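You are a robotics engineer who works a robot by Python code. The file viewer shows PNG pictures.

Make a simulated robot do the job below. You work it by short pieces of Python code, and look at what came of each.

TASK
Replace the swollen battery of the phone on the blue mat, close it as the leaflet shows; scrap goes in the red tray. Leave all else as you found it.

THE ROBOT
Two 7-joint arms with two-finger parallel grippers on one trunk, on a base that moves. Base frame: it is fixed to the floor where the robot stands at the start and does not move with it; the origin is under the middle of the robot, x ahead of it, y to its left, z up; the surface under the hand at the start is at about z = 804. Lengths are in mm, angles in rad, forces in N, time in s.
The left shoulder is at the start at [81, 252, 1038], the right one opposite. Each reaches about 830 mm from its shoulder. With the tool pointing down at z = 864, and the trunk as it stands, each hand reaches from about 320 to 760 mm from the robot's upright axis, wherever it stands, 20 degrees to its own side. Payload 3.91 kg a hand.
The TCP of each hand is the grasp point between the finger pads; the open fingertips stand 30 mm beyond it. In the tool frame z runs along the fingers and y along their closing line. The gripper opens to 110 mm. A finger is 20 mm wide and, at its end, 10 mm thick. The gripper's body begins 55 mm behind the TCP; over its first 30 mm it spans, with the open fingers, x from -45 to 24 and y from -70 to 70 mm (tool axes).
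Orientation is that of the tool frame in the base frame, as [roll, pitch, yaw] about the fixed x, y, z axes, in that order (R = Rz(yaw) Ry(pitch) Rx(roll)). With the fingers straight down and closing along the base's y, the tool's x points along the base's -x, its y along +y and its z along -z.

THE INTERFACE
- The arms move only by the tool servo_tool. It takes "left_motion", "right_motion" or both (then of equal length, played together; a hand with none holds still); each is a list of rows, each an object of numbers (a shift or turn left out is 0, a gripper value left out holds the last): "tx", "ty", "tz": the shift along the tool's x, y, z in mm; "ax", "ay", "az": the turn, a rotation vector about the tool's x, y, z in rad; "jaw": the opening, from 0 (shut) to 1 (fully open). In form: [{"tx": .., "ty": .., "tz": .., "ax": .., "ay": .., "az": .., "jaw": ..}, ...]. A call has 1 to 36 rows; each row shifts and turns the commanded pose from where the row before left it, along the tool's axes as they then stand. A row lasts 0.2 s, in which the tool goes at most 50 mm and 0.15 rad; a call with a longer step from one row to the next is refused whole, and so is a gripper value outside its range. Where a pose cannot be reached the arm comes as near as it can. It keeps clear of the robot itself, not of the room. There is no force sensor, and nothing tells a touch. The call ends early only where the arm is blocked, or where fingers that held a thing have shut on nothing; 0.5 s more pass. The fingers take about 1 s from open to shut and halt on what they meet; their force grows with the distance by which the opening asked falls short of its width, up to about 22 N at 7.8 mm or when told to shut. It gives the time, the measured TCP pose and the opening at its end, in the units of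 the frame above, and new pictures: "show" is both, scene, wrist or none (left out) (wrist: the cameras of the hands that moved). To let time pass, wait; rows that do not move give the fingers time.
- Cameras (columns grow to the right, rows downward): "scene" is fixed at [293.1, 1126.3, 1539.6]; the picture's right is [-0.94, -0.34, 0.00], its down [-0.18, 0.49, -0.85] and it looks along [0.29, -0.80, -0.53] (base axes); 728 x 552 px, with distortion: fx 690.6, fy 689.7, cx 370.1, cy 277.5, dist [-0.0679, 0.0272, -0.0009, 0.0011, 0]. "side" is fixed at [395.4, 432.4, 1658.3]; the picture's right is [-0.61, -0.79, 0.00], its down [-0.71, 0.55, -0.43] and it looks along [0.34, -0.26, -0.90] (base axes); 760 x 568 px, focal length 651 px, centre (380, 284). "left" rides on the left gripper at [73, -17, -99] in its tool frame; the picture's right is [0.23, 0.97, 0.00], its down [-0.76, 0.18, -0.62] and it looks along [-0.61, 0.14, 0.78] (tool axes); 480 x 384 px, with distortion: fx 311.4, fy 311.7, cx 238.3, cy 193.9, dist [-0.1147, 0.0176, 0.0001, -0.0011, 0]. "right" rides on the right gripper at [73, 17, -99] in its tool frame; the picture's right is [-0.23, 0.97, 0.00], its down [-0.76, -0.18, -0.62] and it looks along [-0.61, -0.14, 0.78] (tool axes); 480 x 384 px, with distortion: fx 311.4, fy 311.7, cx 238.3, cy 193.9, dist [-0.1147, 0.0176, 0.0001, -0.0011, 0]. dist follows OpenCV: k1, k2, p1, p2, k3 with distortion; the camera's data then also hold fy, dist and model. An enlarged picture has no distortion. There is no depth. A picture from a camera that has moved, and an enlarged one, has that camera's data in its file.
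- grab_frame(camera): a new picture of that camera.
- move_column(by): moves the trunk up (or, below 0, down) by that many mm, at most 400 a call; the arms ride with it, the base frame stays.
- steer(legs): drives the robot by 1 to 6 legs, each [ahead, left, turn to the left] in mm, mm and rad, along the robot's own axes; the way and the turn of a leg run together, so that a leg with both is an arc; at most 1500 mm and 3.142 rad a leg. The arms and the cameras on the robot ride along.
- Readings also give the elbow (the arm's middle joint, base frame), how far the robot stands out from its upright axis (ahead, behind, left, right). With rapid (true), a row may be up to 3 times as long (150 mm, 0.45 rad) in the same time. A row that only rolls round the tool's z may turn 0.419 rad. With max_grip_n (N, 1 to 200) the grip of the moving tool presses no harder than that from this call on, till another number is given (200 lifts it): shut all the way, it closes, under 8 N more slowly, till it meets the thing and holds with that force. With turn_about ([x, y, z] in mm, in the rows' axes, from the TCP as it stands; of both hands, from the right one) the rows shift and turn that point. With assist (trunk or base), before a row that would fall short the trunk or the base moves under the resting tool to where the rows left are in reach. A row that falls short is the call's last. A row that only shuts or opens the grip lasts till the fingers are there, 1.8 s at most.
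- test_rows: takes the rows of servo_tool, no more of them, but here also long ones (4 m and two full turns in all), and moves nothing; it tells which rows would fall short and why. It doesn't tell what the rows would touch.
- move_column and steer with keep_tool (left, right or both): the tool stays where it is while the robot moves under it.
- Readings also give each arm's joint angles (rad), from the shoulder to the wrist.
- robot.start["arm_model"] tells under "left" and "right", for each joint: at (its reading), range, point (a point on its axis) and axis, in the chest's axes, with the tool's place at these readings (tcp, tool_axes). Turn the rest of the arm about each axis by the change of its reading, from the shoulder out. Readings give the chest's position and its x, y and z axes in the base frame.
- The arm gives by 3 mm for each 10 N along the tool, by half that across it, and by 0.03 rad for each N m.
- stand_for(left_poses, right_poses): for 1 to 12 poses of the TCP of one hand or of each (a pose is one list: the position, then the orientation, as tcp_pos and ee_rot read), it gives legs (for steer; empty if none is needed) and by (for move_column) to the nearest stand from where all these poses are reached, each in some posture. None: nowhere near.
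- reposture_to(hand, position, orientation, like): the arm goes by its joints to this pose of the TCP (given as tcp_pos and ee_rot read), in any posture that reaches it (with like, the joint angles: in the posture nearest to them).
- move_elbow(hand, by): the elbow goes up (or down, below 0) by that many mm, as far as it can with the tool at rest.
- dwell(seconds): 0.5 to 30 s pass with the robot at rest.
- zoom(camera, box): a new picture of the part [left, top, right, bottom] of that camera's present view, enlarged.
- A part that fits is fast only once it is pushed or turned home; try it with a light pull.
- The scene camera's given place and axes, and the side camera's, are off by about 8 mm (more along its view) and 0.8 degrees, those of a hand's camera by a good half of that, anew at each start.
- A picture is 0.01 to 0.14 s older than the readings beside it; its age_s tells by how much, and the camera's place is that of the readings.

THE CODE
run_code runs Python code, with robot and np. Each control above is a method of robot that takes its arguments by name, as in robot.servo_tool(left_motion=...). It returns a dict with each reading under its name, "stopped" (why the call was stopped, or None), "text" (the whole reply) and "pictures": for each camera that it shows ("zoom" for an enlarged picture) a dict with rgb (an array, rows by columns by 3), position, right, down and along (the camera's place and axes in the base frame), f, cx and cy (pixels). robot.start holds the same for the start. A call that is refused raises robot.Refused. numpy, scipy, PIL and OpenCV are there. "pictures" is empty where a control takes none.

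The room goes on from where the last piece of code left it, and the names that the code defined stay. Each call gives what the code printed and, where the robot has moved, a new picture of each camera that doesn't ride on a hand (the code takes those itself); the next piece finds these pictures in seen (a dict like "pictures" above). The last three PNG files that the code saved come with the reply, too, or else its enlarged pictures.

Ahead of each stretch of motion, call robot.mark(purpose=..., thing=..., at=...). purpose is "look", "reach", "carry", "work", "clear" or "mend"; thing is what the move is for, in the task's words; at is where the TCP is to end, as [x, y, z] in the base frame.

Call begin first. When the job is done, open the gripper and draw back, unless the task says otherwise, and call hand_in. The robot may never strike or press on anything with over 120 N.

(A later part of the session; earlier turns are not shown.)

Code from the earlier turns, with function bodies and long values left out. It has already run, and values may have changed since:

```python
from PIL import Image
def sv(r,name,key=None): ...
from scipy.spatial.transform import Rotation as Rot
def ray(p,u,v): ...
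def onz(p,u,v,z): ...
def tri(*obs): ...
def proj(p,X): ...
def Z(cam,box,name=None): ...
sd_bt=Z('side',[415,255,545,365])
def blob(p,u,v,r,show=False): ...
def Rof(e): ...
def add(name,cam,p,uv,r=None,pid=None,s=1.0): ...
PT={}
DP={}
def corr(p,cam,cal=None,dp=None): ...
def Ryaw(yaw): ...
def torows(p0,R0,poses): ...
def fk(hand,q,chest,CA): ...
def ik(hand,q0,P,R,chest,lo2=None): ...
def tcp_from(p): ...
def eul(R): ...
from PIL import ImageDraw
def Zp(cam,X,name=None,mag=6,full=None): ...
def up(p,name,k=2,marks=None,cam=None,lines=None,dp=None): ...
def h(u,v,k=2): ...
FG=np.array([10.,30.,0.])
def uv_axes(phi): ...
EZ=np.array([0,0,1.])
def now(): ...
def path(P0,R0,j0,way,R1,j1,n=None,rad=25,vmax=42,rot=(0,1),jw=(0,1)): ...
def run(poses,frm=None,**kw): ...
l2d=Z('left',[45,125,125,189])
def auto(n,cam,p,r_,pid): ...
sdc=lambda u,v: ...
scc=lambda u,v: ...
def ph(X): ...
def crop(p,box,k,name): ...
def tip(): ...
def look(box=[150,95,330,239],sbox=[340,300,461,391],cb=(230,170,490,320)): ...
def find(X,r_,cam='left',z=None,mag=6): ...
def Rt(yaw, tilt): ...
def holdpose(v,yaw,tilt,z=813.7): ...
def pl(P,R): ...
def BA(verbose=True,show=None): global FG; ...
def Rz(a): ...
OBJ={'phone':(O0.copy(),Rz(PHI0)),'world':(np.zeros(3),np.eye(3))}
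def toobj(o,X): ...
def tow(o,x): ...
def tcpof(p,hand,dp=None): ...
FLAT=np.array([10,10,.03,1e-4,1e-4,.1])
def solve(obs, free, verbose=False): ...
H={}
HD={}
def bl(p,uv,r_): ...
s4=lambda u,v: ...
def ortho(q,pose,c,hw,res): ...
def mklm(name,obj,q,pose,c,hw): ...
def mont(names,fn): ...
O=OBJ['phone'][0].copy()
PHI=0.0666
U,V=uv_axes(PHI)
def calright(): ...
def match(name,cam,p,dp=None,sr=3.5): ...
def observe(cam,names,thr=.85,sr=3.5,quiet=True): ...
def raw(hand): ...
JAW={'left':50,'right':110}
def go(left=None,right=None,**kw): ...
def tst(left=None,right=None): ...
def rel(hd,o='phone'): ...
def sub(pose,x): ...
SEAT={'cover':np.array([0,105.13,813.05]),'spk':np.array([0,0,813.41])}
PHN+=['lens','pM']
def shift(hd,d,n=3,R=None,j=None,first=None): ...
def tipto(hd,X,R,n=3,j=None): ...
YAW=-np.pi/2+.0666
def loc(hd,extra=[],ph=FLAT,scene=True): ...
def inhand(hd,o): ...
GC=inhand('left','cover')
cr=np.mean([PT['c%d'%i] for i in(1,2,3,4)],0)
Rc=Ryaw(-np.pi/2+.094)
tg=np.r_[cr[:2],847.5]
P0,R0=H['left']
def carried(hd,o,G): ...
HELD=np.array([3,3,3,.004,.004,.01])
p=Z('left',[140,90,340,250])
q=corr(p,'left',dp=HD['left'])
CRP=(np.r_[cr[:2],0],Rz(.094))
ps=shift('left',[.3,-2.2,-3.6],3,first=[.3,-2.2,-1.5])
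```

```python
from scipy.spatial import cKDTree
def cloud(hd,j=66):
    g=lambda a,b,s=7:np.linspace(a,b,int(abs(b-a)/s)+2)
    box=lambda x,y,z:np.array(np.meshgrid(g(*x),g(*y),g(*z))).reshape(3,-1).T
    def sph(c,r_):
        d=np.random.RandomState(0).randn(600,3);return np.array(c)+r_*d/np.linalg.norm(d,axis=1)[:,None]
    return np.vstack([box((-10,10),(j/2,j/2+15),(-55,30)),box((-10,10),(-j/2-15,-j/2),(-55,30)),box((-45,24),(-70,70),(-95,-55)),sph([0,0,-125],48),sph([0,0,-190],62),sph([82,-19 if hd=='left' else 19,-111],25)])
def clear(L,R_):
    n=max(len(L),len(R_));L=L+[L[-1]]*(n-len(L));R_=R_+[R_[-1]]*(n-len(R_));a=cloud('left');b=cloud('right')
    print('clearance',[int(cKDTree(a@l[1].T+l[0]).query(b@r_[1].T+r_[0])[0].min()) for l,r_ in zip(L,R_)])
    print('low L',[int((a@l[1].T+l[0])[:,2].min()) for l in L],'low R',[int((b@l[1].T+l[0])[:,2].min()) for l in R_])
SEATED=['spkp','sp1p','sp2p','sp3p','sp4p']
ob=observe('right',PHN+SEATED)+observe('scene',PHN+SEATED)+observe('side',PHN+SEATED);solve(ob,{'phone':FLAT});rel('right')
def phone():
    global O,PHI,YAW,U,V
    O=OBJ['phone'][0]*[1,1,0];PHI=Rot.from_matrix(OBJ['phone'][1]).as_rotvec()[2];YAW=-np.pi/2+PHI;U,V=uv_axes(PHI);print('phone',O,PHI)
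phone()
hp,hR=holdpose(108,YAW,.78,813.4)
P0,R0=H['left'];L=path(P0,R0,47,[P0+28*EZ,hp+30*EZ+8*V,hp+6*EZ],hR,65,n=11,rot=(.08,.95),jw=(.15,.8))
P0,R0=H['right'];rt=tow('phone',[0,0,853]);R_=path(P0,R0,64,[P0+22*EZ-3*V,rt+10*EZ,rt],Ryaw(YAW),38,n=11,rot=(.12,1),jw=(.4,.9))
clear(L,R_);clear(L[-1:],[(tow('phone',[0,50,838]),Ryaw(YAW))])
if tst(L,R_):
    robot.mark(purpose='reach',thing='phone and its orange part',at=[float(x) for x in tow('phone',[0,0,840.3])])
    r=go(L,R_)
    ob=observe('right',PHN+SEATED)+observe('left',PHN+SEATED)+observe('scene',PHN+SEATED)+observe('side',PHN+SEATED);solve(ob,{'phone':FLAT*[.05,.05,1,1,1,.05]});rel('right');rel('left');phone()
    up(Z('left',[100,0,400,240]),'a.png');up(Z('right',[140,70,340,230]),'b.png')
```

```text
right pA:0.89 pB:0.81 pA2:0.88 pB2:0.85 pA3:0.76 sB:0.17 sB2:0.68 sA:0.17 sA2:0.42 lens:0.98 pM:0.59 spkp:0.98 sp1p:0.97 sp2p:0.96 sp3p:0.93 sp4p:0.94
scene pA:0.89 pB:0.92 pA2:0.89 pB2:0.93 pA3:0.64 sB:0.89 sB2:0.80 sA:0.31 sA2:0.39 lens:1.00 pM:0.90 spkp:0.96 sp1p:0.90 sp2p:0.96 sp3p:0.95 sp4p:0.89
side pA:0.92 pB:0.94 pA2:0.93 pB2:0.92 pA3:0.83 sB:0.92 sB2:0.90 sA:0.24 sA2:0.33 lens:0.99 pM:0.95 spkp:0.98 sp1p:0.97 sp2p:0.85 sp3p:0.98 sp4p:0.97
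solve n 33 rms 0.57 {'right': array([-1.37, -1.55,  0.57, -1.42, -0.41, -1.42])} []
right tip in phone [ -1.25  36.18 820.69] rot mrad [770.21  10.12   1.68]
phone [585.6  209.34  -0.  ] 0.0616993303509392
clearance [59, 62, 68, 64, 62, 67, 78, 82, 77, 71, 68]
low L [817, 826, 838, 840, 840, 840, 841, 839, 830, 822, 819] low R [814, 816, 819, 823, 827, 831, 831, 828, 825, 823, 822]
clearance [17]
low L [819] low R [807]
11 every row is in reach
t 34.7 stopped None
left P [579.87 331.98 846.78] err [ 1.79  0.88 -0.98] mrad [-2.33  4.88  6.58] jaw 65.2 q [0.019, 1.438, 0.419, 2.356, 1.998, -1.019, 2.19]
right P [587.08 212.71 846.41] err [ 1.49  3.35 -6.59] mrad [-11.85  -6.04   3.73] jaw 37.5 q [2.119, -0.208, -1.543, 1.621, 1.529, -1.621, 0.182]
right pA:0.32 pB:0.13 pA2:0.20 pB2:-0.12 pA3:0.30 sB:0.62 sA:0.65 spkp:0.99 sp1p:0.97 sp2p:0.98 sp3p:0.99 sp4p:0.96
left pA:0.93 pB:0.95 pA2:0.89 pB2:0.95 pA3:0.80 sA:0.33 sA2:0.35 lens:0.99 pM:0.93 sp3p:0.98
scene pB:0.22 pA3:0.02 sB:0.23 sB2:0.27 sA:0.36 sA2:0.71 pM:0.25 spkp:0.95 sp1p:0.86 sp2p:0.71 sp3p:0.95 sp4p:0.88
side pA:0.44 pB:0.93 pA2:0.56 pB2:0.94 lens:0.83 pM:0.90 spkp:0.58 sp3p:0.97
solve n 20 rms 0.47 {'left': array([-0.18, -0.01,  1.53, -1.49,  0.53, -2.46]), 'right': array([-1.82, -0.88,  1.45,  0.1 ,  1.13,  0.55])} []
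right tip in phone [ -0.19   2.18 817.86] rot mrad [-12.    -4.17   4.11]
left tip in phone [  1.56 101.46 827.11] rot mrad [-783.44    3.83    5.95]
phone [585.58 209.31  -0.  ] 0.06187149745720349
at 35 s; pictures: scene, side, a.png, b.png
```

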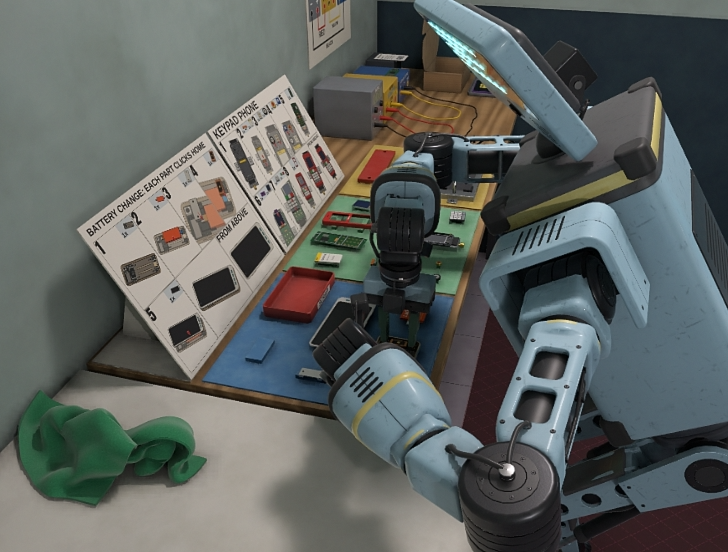

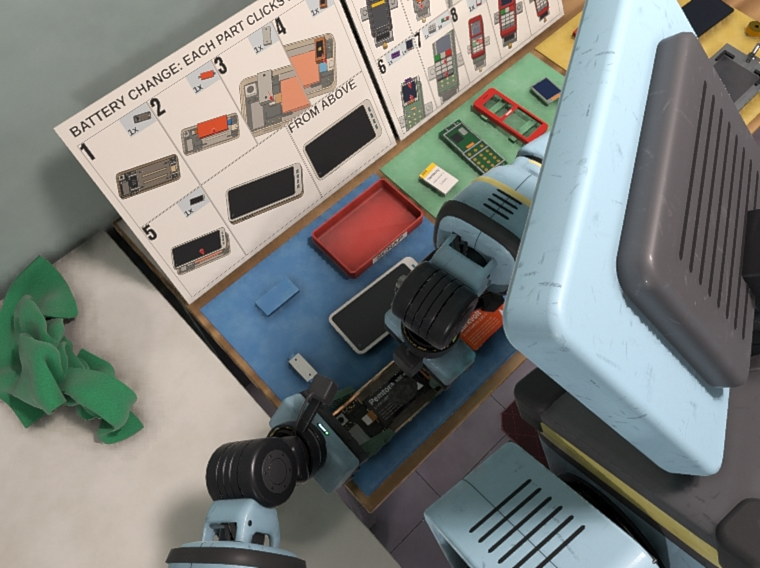

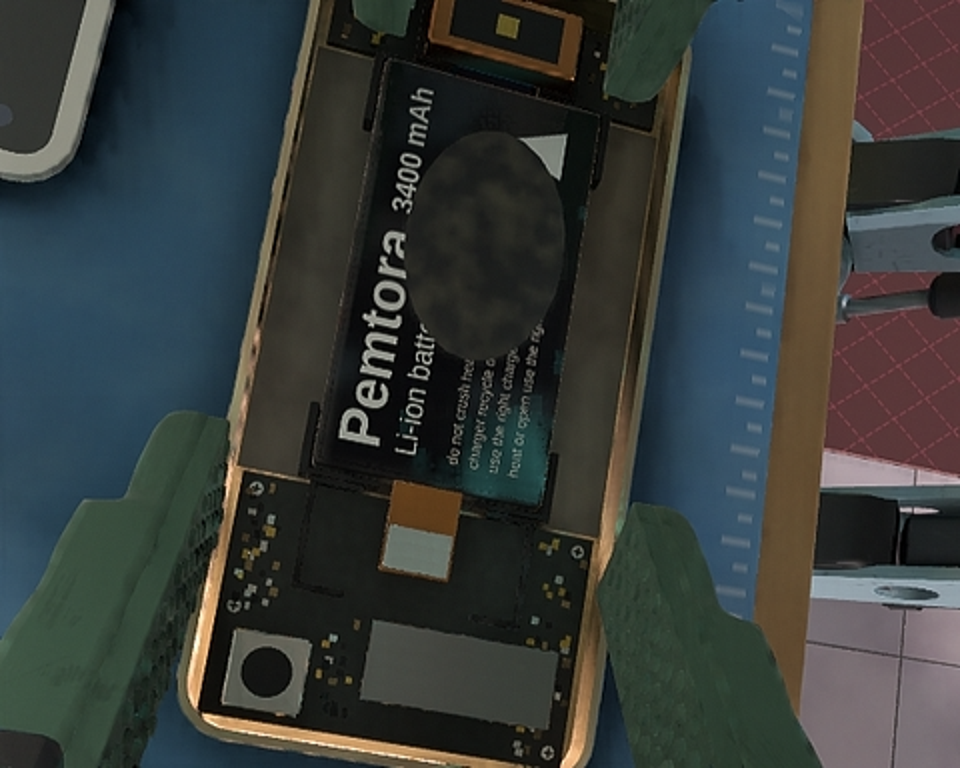

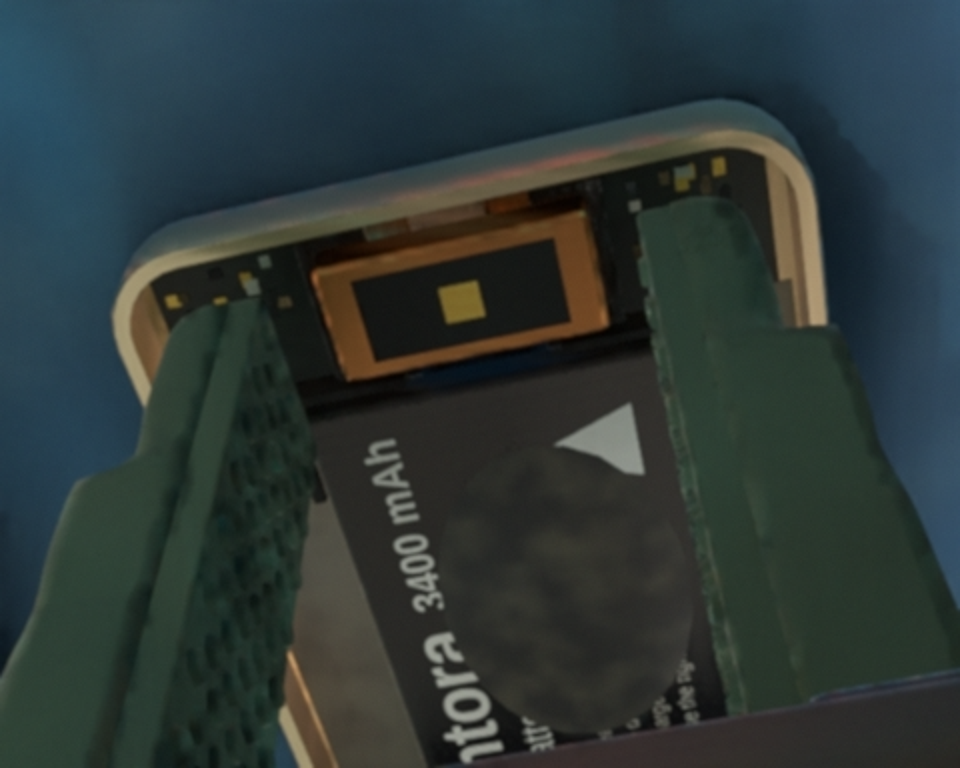

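```python
l5a=Z('left',[150,130,300,250]);l5b=Z('left',[170,0,330,128]);dp5=HD['left'];PH5=OBJ['phone']
hp,hR=holdpose(108,YAW,.78,813.4)
P0=H['left'][0];d=hp-P0
L=shift('left',d-5.3*EZ-.7*V,5,R=hR,first=d*[1,1,.4])
R_=tipto('right',tow('phone',[.8,0,815.3]),Ryaw(YAW),4)
robot.mark(purpose='work',thing='phone (hold it down by its rims)',at=[float(x) for x in hp])
r=go(L,R_)
def loc2(ph=FLAT,cams=('right','left','scene','side')):
    ob=sum([observe(c,PHN+SEATED) for c in cams],[]);solve(ob,{'phone':ph});phone()
    return [rel(c) for c in cams if c in H]
loc2()
lr=Z('left',[170,0,330,128]);up(lr,'a.png');rr=Z('right',[170,90,330,218]);up(rr,'b.png')
sr_=Z('scene',[340,300,461,391]);crop(sr_,(230,170,490,320),4,'c.png')
P,R=H['right']
for sx in(1,-1):
  for y in(-1,1):
    X=P+R@[sx*FG[0],y*(JAW['right']/2+FG[2]),30]
    print(sx,y,'left',proj(corr(lr,'left',dp=HD['left']),X)[0]*2+.5,'right',proj(corr(rr,'right',dp=HD['right']),X)[0]*2+.5,'scene',(proj(corr(sr_,'scene'),X)[0]-[230,170])*4+1.5)
```

```text
t 35.8 stopped None
left P [578.43 331.23 843.33] err [0.36 0.86 6.87] mrad [-2.19 -4.34 -1.94] jaw 65.0 q [0.014, 1.44, 0.4, 2.356, 1.99, -1.002, 2.168]
right P [588.06 209.49 846.38] err [1.69 0.11 1.08] mrad [-1.16 -4.74 -3.4 ] jaw 37.5 q [2.11, -0.194, -1.543, 1.634, 1.524, -1.613, 0.188]
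right pA:0.36 pB:0.13 pA2:0.27 sB:0.29 sB2:0.03 sA:0.39 lens:0.20 pM:0.11 spkp:0.98 sp1p:0.96 sp2p:0.98 sp3p:0.98 sp4p:0.95
left pA:0.93 pB:0.94 pA2:0.91 pB2:0.96 pA3:0.83 sA:0.20 sA2:0.38 lens:0.99 pM:0.92 sp3p:0.98
scene pB2:0.34 pA3:0.01 sB:0.36 sB2:0.74 sA:0.35 sA2:0.70 lens:0.52 spkp:0.96 sp1p:0.86 sp2p:0.94 sp3p:0.95 sp4p:0.88
side pA:0.67 pB:0.93 pA2:0.53 pB2:0.94 sB:0.10 sA:0.21 lens:0.85 pM:0.89 spkp:0.94 sp1p:0.55 sp2p:0.56 sp3p:0.98
solve n 23 rms 0.41 {'left': array([-0.25,  0.15, -0.42, -0.89,  0.27, -1.67]), 'right': array([-2.3 , -0.7 , -0.03, -0.5 ,  1.8 ,  0.13])} []
phone [585.58 209.31  -0.  ] 0.06169993396092286
right tip in phone [  0.05  -0.65 816.29] rot mrad [-1.82 -2.83 -3.1 ]
left tip in phone [  0.09 101.04 821.68] rot mrad [-783.3    -2.32   -4.77]
1 -1 left [ 363.92 -191.35] right [146.89 246.6 ] scene [267.38 179.42]
1 1 left [732.   -86.07] right [613.94 142.56] scene [779.71 272.57]
-1 -1 left [331.8  -13.79] right [217.42 442.45] scene [193.33 335.98]
-1 1 left [705.65  87.43] right [651.12 353.22] scene [711.89 431.66]
at 36 s; pictures: scene, side, a.png, b.png, c.png
```

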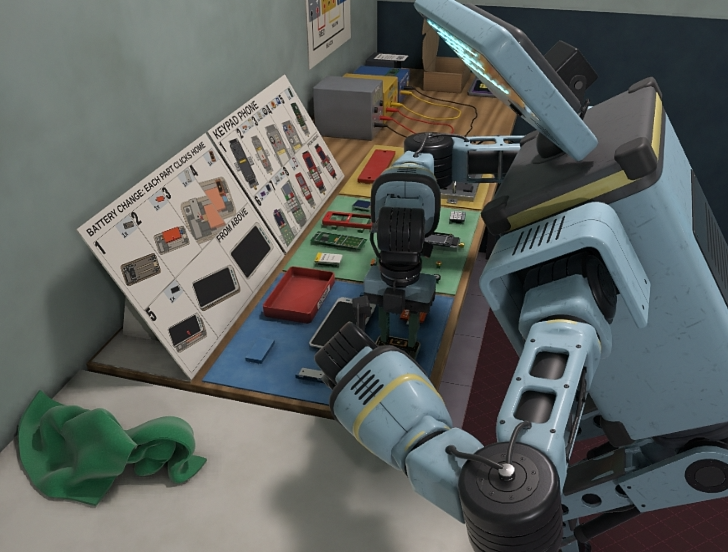

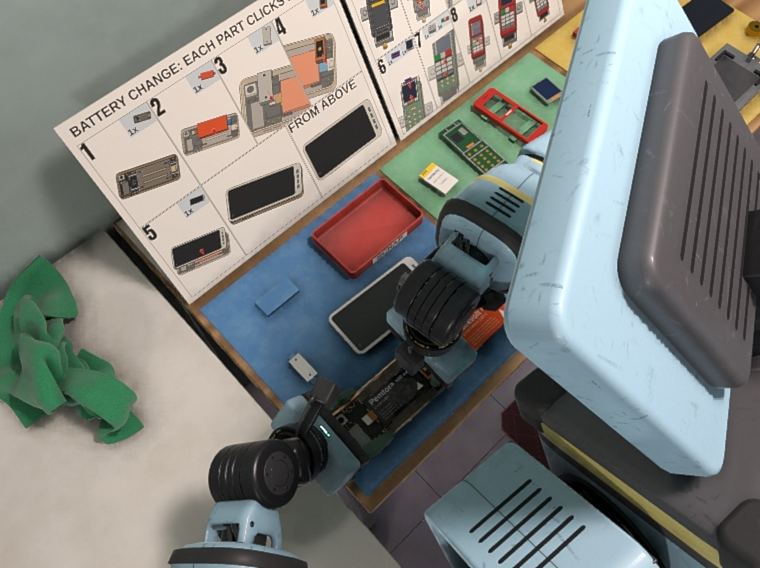

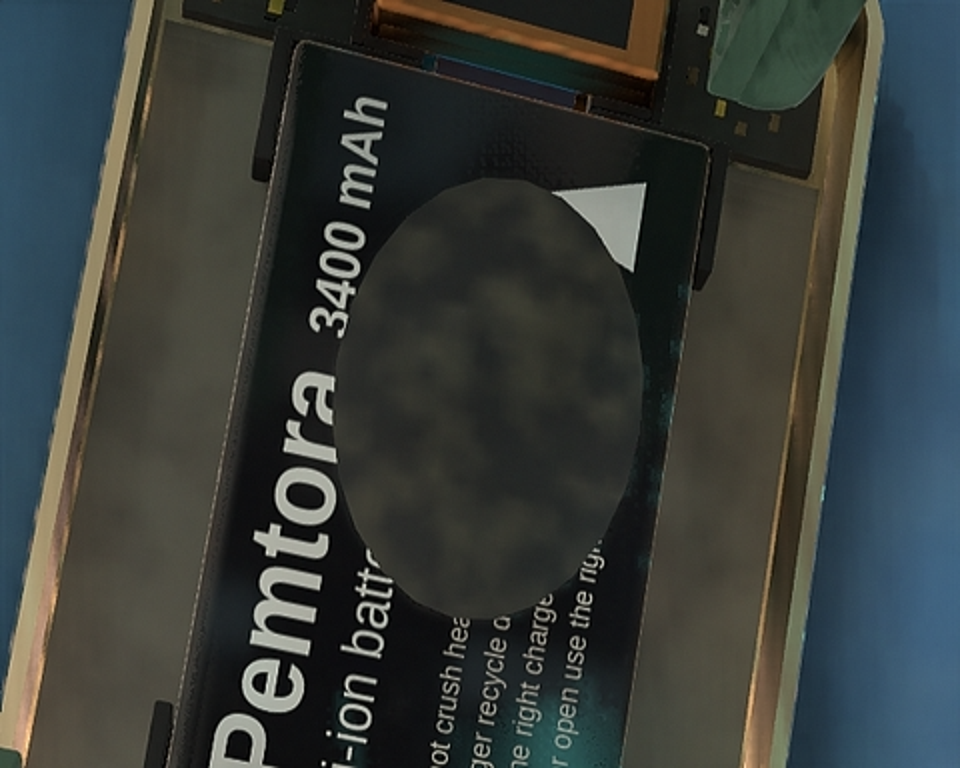

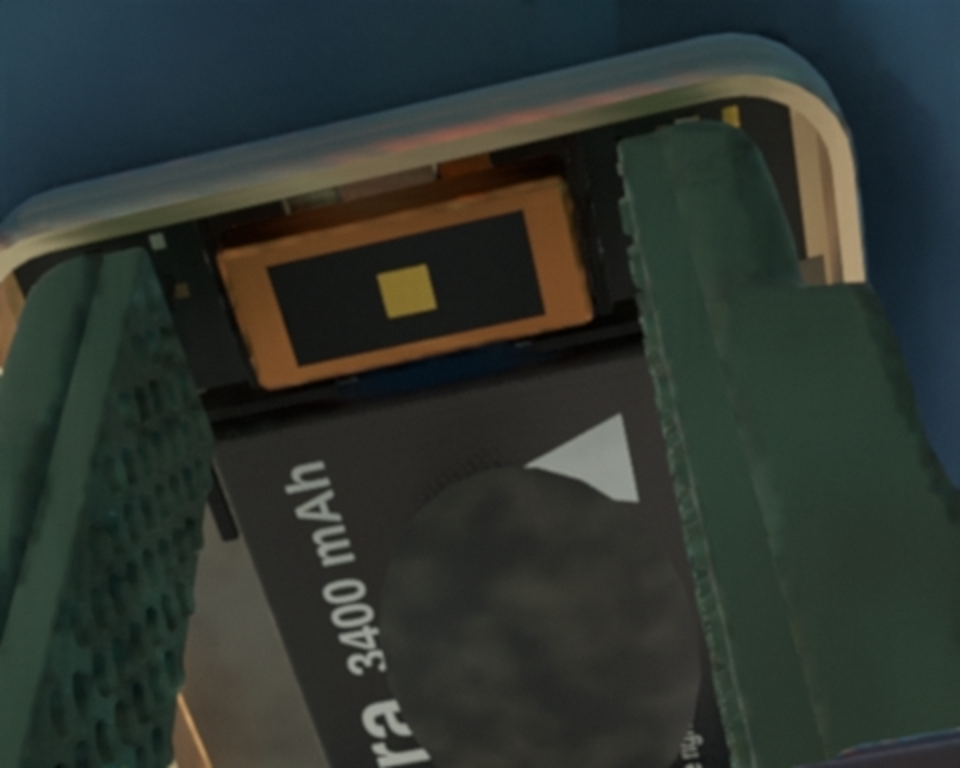

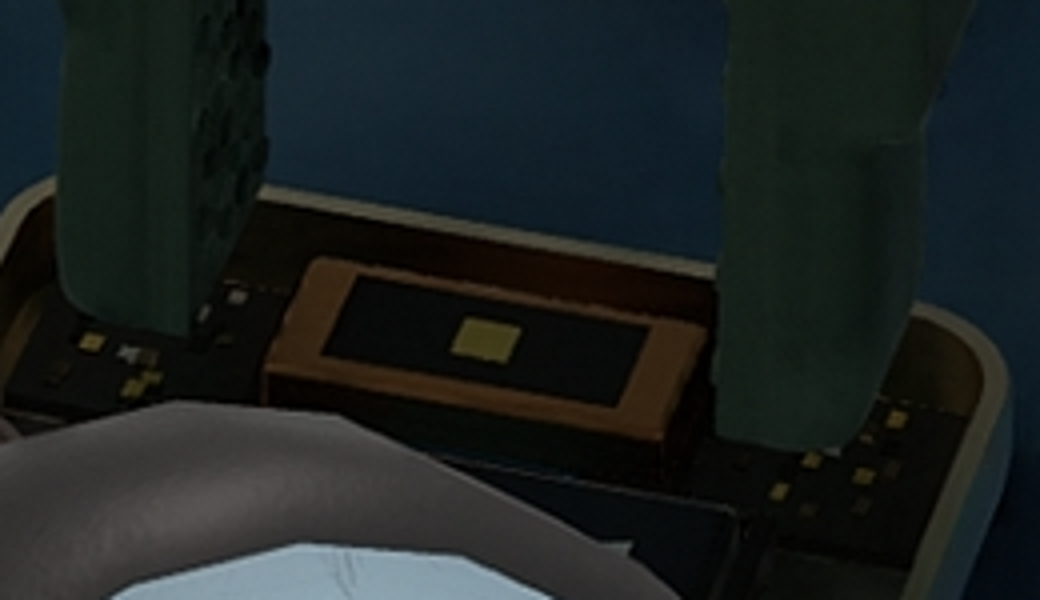

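```python
R_=tipto('right',tow('phone',[0,0,810.3]),Ryaw(YAW),3)
robot.mark(purpose='reach',thing='orange part over the battery tab',at=[float(x) for x in R_[-1][0]])
r=go(None,R_)
loc2(cams=('right','scene','side'));up(Z('right',[170,90,330,218]),'a.png');crop(Z('scene',[340,300,461,391]),(230,170,490,320),4,'b.png')
```

```text
t 36.7 stopped None
right P [587.03 208.56 837.39] err [ 1.46 -0.77 -2.91] mrad [ 3.22 -3.68 -0.19] jaw 37.5 q [2.1, -0.19, -1.553, 1.637, 1.511, -1.602, 0.183]
right pA:0.29 pB:0.23 pA3:0.18 sB:0.06 sB2:0.07 pM:0.18 spkp:0.99 sp1p:0.96 sp2p:0.98 sp3p:0.99 sp4p:0.95
scene pB2:0.34 pA3:0.02 sB2:0.34 sA:0.34 sA2:0.27 lens:0.52 spkp:0.96 sp1p:0.86 sp2p:0.95 sp3p:0.95 sp4p:0.88
side pA:0.67 pB:0.93 pA2:0.43 pB2:0.94 pA3:0.33 sB:0.10 sA2:0.25 lens:0.86 pM:0.89 spkp:0.70 sp2p:0.56 sp3p:0.98 sp4p:0.50
solve n 15 rms 0.47 {'right': array([-1.26, -0.21,  1.94,  0.88,  0.89,  0.3 ])} []
phone [585.56 209.27  -0.  ] 0.06156731109107493
right tip in phone [  0.14  -0.73 809.38] rot mrad [ 3.94 -3.02  0.24]
at 37 s; pictures: scene, side, a.png, b.png
```

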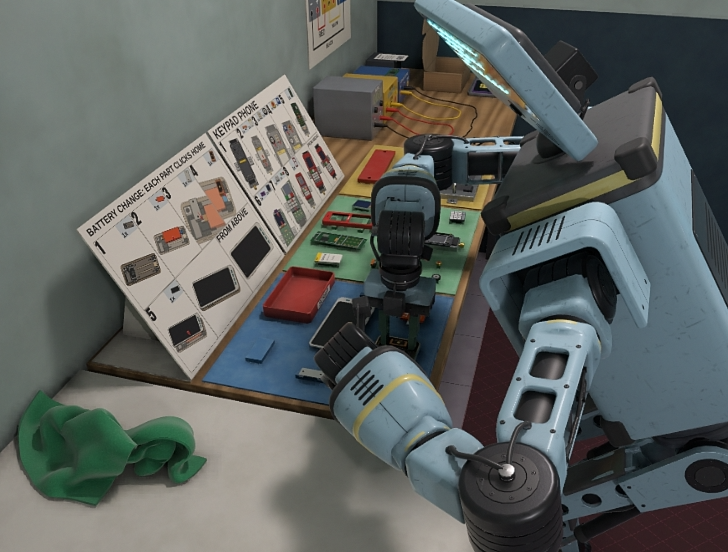

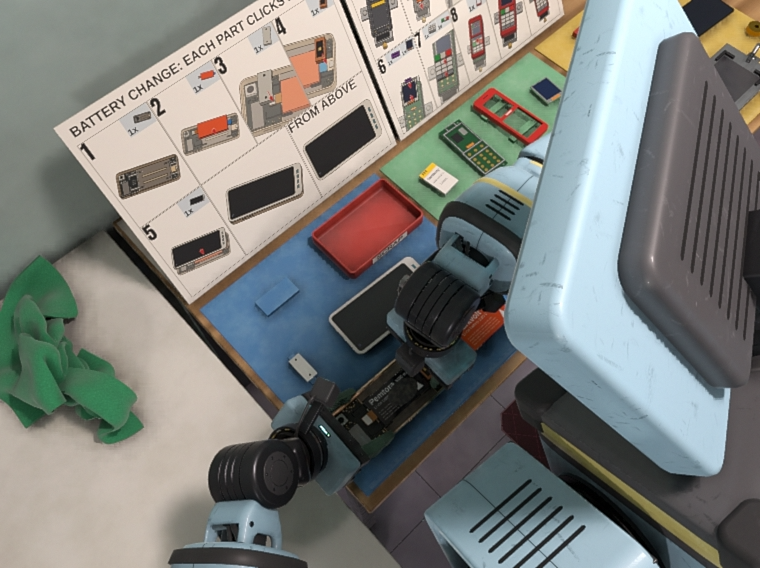

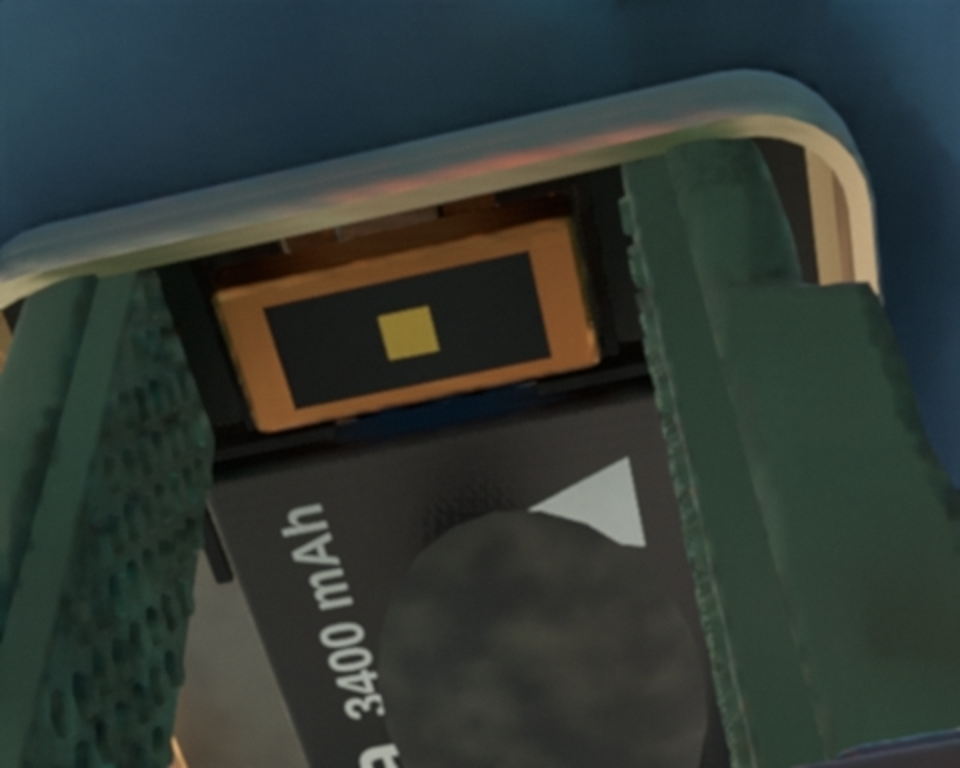

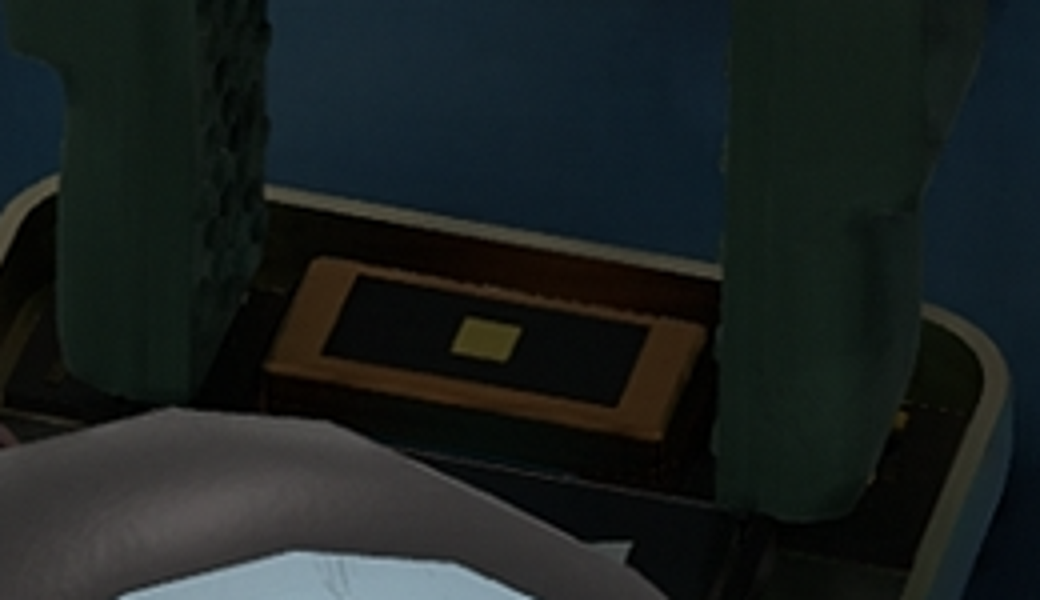

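```python
r=go(None,[(*H['right'],0)])
loc2(cams=('right','scene','side'))
OBJ['spk']=sub(OBJ['phone'],SEAT['spk']);GS=inhand('right','spk');print(GS[0])
if 27<JAW['right']<31:
    ps=shift('right',10*EZ+.3*V,5)
    robot.mark(purpose='work',thing='orange part over the battery tab',at=[float(x) for x in ps[-1][0]])
    r=go(None,ps)
up(Z('right',[170,90,330,218]),'a.png');sq=Z('scene',[340,300,461,391]);crop(sq,(230,150,490,320),4,'b.png');up(Z('left',[170,0,330,128]),'c.png')
```

```text
t 37.3 stopped None
right P [587.   207.9  837.82] err [ 1.35 -0.54 -1.56] mrad [-1.54  0.1   0.05] jaw 29.2 q [2.1, -0.19, -1.552, 1.639, 1.511, -1.602, 0.185]
right pA2:0.16 pB2:0.27 pA3:0.20 sB:0.24 sB2:0.03 sA:0.28 sA2:0.24 pM:0.15 spkp:0.99 sp1p:0.96 sp2p:0.97 sp3p:0.99 sp4p:0.96
scene pA:0.06 pB2:0.34 pA3:0.03 sB2:0.57 sA:0.51 sA2:0.32 lens:0.52 spkp:0.96 sp1p:0.84 sp2p:0.94 sp3p:0.95 sp4p:0.69
side pA:0.66 pB:0.94 pA2:0.61 pB2:0.95 sB:0.08 sA:0.24 sA2:0.10 lens:0.86 pM:0.88 spkp:0.69 sp2p:0.60 sp3p:0.88 sp4p:0.51
solve n 13 rms 0.54 {'right': array([-1.63,  0.41,  2.17,  1.72,  1.28,  0.08])} []
phone [585.23 209.19   0.  ] 0.05922928764217314
right tip in phone [  0.03  -0.61 810.11] rot mrad [ 4.21 -1.64  2.71]
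[-0.62  0.02 26.7 ]
t 38.6 stopped None
right P [586.69 211.03 847.81] err [ 1.46  2.25 -2.3 ] mrad [-2.29 -3.26 -1.28] jaw 29.2 q [2.114, -0.192, -1.534, 1.637, 1.525, -1.618, 0.185]
at 39 s; pictures: scene, side, a.png, b.png, c.png
```

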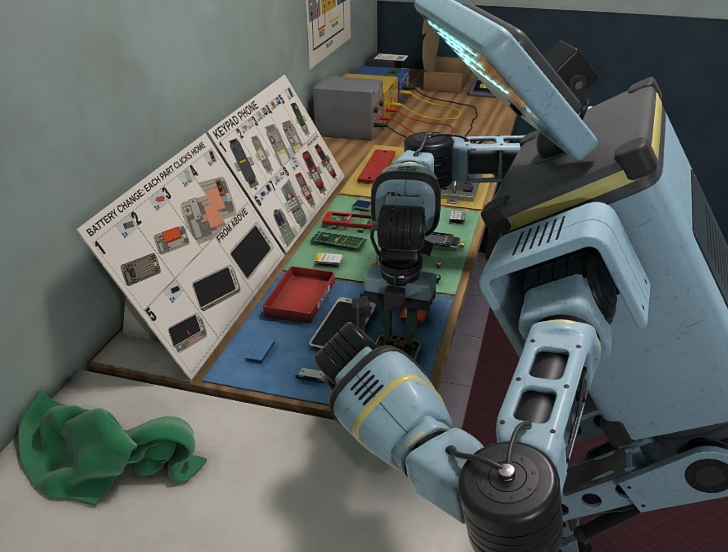

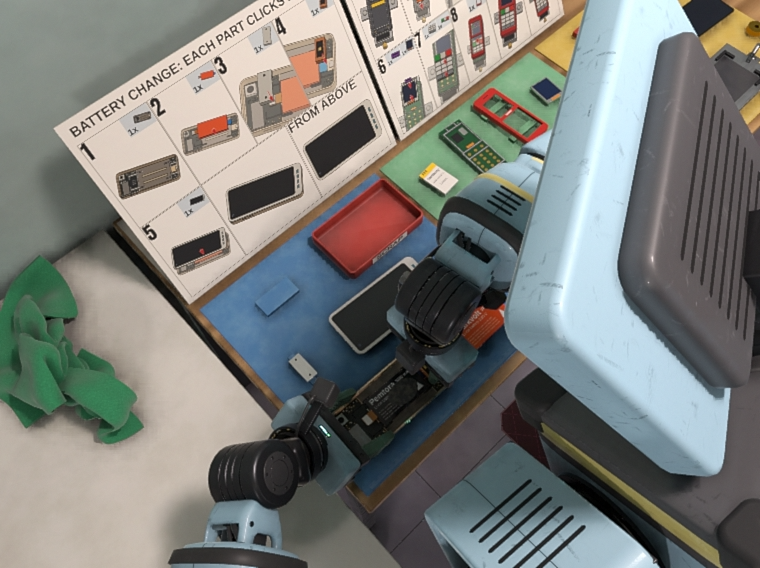

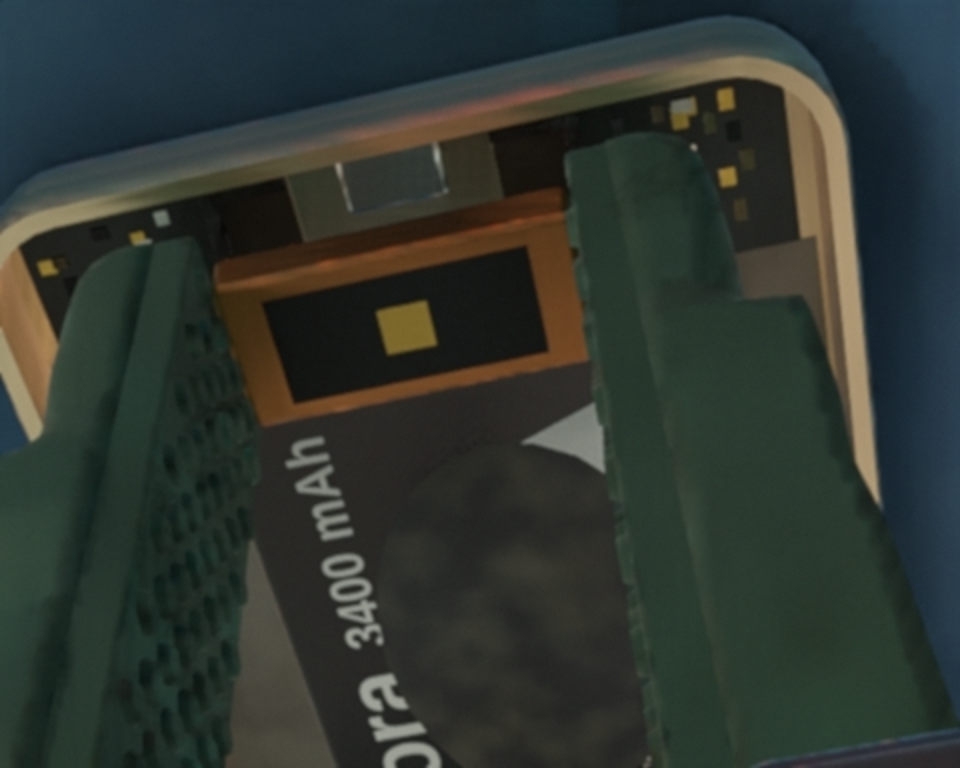

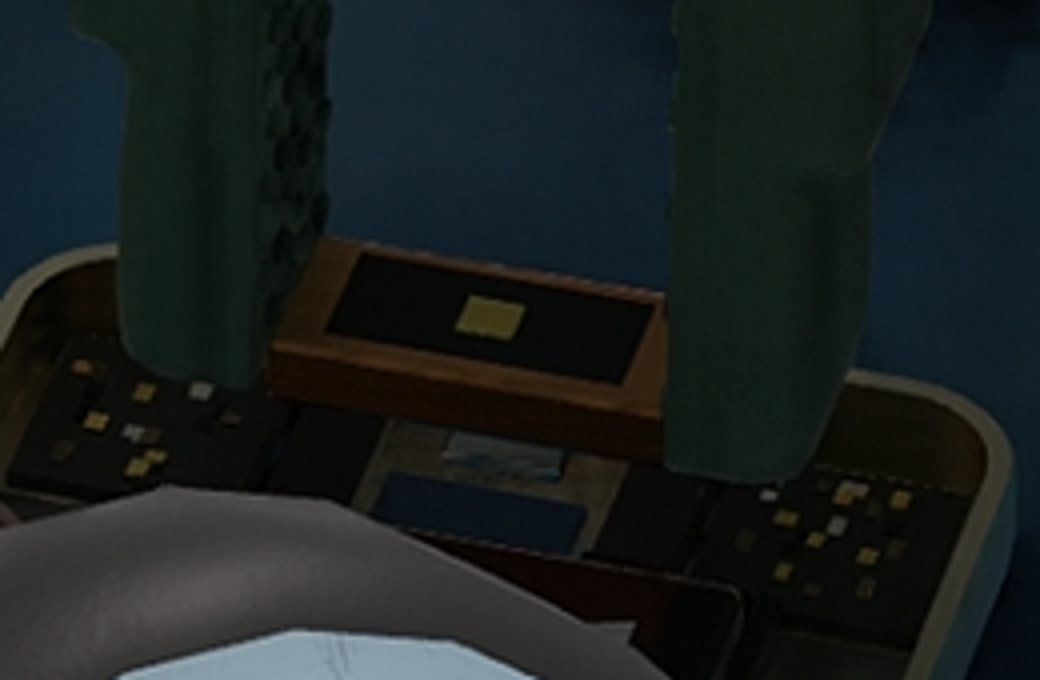

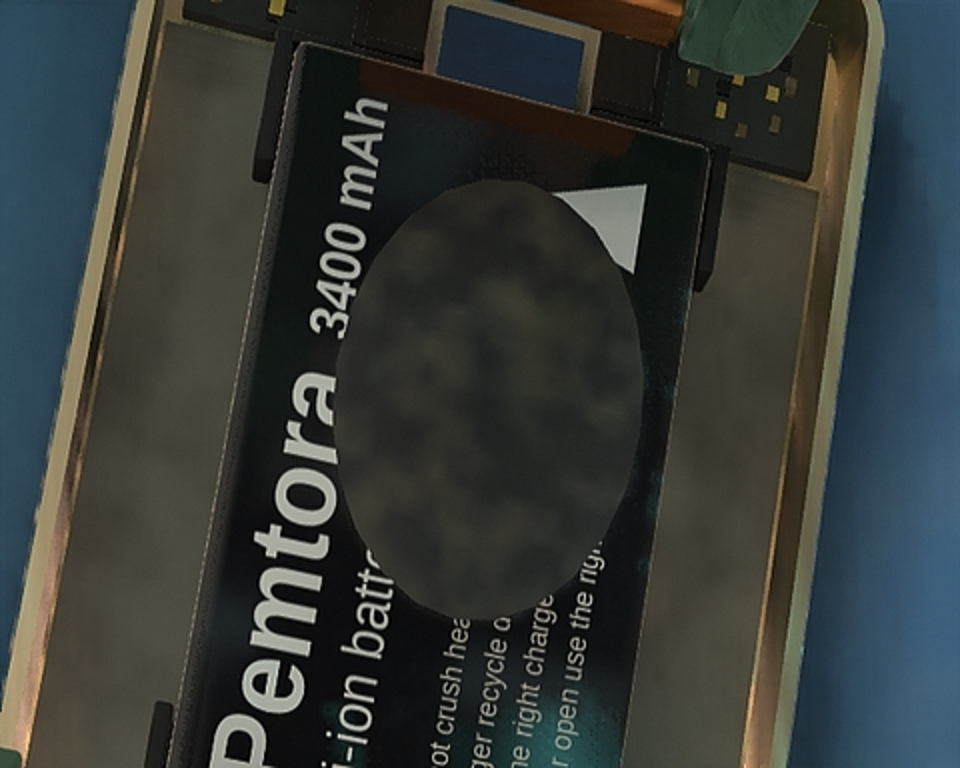

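```python
SEATED=[]
BIAS={'left':np.array([-.2,-.4,.6]),'right':np.array([-1.6,-.6,1.3])}
def raw(hand): p=robot.grab_frame(camera=hand)['pictures'][hand];P,R=tcpof(p,hand);H[hand]=(P+BIAS[hand],R);return H[hand]
raw('right')
bc=np.mean([PT['btn%d'%i] for i in(1,2,3,4)],0);d=PT['btn1']-PT['btn4'];SC0=(bc,Rz(np.arctan2(d[1],d[0])));OBJ['screen']=SC0
q=corr(sd_bt,'side')
for i in(1,2,3,4): mklm('btn%d'%i,'screen',q,SC0,toobj(SC0,PT['btn%d'%i]),[5.5,4])
mklm('dot','screen',corr(l2d,'left',dp=DP['L2']),SC0,toobj(SC0,PT['dot']),[3.2,3.2])
BT=['btn1','btn2','btn3','btn4'];SP=['spk','sp1','sp2','sp3','sp4']
sr0=np.mean([PT['s%d'%i] for i in(1,2,3,4)],0);Rs=Ryaw(-np.pi/2+.09)
tg=np.r_[sr0[:2]+[0,-.6],811.9+5+26.7+3.5];P0,R0=H['right']
ps=path(P0,R0,0,[P0+18*EZ,tg+20*EZ,tg],Rs,None,n=9,rad=20)
if tst(None,ps):
    robot.mark(purpose='carry',thing='orange part',at=[float(tg[0]),float(tg[1]),843.5])
    r=go(None,ps)
carried('right','spk',GS)
solve(observe('right',SP+BT)+observe('scene',SP)+observe('side',SP),{'spk':HELD});print(OBJ['spk'][0]-sr0,inhand('right','spk')[0])
up(Z('right',[140,90,340,250]),'a.png');Zp('scene',sr0,'b.png')
```

```text
9 every row is in reach
t 40.9 stopped None
right P [695.98  84.44 848.31] err [ 2.64 -0.32  1.21] mrad [-1.19  0.24 -0.64] jaw 29.2 q [2.114, 0.176, -1.524, 1.679, 1.532, -1.616, -0.169]
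right spk:0.99 sp1:0.96 sp2:0.96 sp3:0.99 sp4:0.96 btn1:0.45 btn2:0.99 btn3:0.99 btn4:0.45
scene spk:0.96 sp1:0.83 sp2:0.91 sp3:0.94 sp4:0.61
side spk:0.97 sp1:0.94 sp2:0.97 sp3:0.91 sp4:0.51
solve n 14 rms 0.62 {'right': array([-2.45, -0.19,  1.45,  1.25,  1.13,  0.76])} []
[1.51 0.26 9.93] [-0.64  0.02 26.73]
at 41 s; pictures: scene, side, a.png, b.png
```

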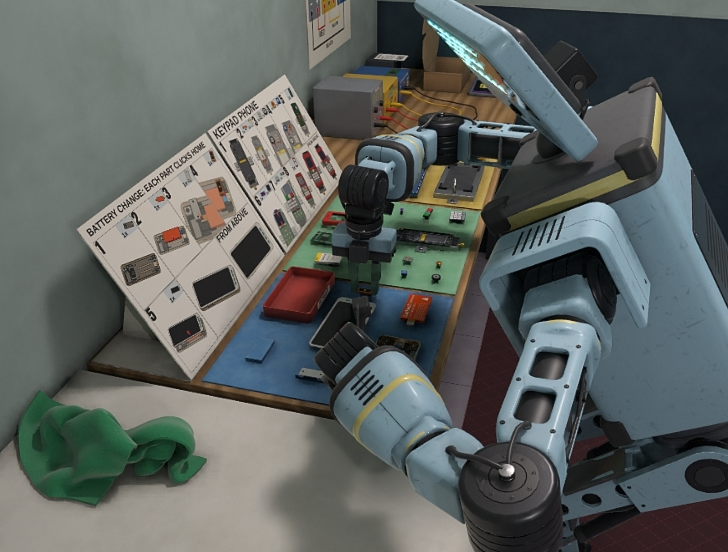

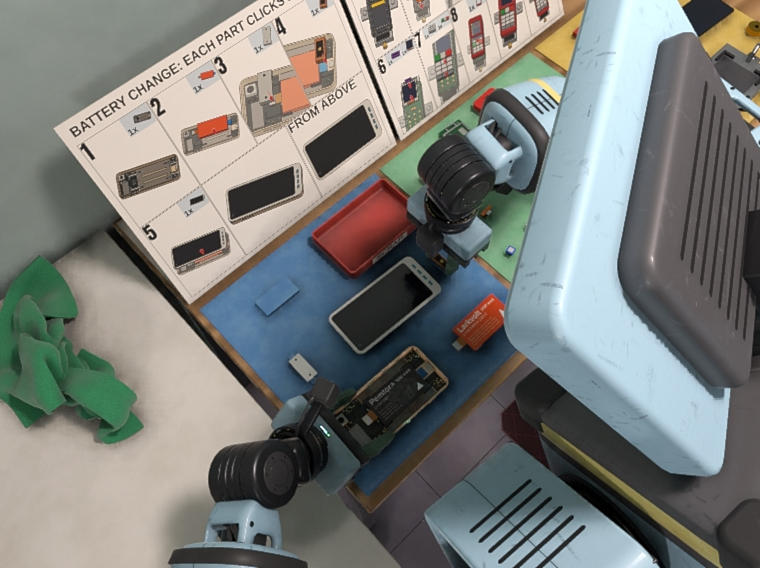

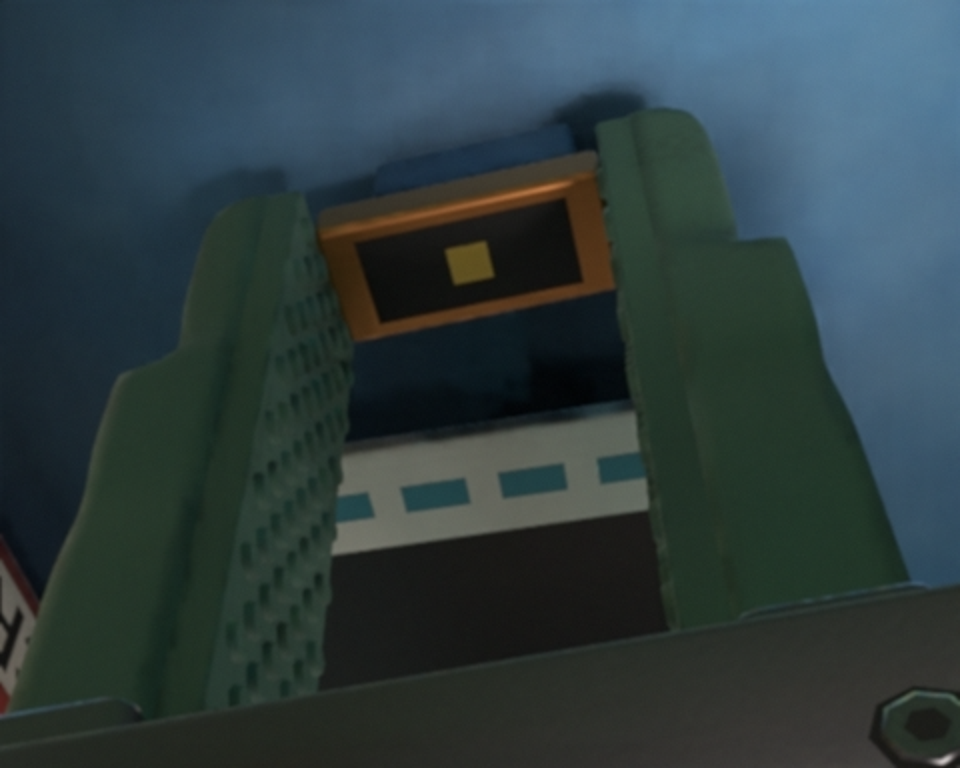

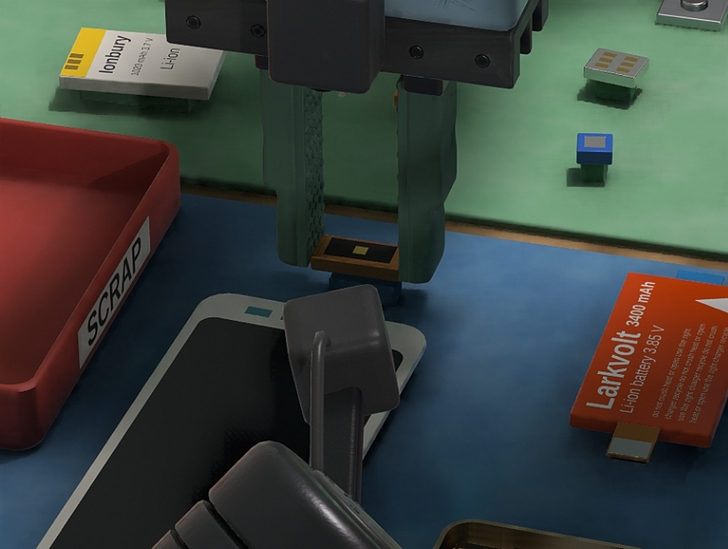

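```python
ps=shift('right',[-1.4,-.2,-5.3],3,first=[-1.4,-.2,-2.5])
r=go(None,ps+[(ps[-1][0],ps[-1][1],37)])
OBJ['spk']=(sr0+5*EZ,Rz(.09))
solve(observe('right',SP+BT)+observe('scene',SP)+observe('side',SP),{'spk':HELD});print(OBJ['spk'][0]-sr0,inhand('right','spk')[0])
up(Z('right',[140,90,340,250]),'a.png')
loc2(cams=('left','scene','side'))
l6a=Z('left',[190,0,310,96]);l6b=Z('left',[175,95,295,191]);dp6=HD['left'];PH6=OBJ['phone']
def oimg(q,pose,c,hw,fn,res=.06,grid=5,gain=1):
    im,_=ortho(q,pose,np.array(c,float),hw,res);im=255*(im/255)**(1/gain);I=Image.fromarray(im.clip(0,255).astype(np.uint8));d=ImageDraw.Draw(I)
    for k in(0,1):
        for x in np.arange(np.ceil((c[k]-hw[k])),c[k]+hw[k]):
            t=(x-c[k])/res+round(hw[k]/res);L=10 if x%grid==0 else 4
            d.line([t,0,t,L] if k==0 else [0,t,L,t],fill=(0,255,0))
            if x%grid==0: d.text((t-6,12) if k==0 else (12,t-5),str(int(x)),fill=(0,255,0))
    I.save(fn);return im
oimg(corr(l6a,'left',dp=dp6),PH6,[0,20,811.3],[30,20],'b.png',gain=2);oimg(corr(l6b,'left',dp=dp6),PH6,[0,98,811.3],[30,22],'c.png',gain=2)
```

```text
t 42.0 stopped None
right P [693.58  83.91 841.79] err [ 0.02 -0.87 -1.45] mrad [-1.61 -2.24 -0.67] jaw 36.9 q [2.103, 0.178, -1.531, 1.691, 1.518, -1.607, -0.159]
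right spk:0.99 sp1:0.97 sp2:0.98 sp3:0.99 sp4:0.98 btn1:0.56 btn2:0.99 btn3:0.99 btn4:0.99
scene spk:0.96 sp1:0.82 sp2:0.93 sp3:0.94 sp4:0.82
side spk:0.97 sp1:0.72 sp2:0.68 sp3:0.97 sp4:0.62
solve n 13 rms 0.37 {'right': array([-3.18,  0.27,  1.52,  2.18,  1.12, -0.01])} []
[-1.    0.49  6.4 ] [-0.8  -0.53 23.87]
left pA:0.92 pB:0.96 pA2:0.91 pB2:0.95 pA3:0.79 sA:0.96 sA2:0.92 lens:0.99 pM:0.90
scene pB2:0.35 pA3:0.03 sB:0.90 sB2:0.85 sA:0.92 sA2:0.92 lens:0.51
side pA:0.68 pB:0.94 pA2:0.55 pB2:0.95 sB:0.89 sB2:0.84 sA:0.94 sA2:0.91 lens:0.86 pM:0.86
solve n 19 rms 0.53 {'left': array([-0.18,  0.22, -0.41, -1.38,  0.39, -2.26])} []
phone [585.26 209.06   0.  ] 0.059464569933865175
left tip in phone [  0.11 100.98 821.68] rot mrad [-785.18   -2.     -3.57]
at 42 s; pictures: scene, side, a.png, b.png, c.png
```

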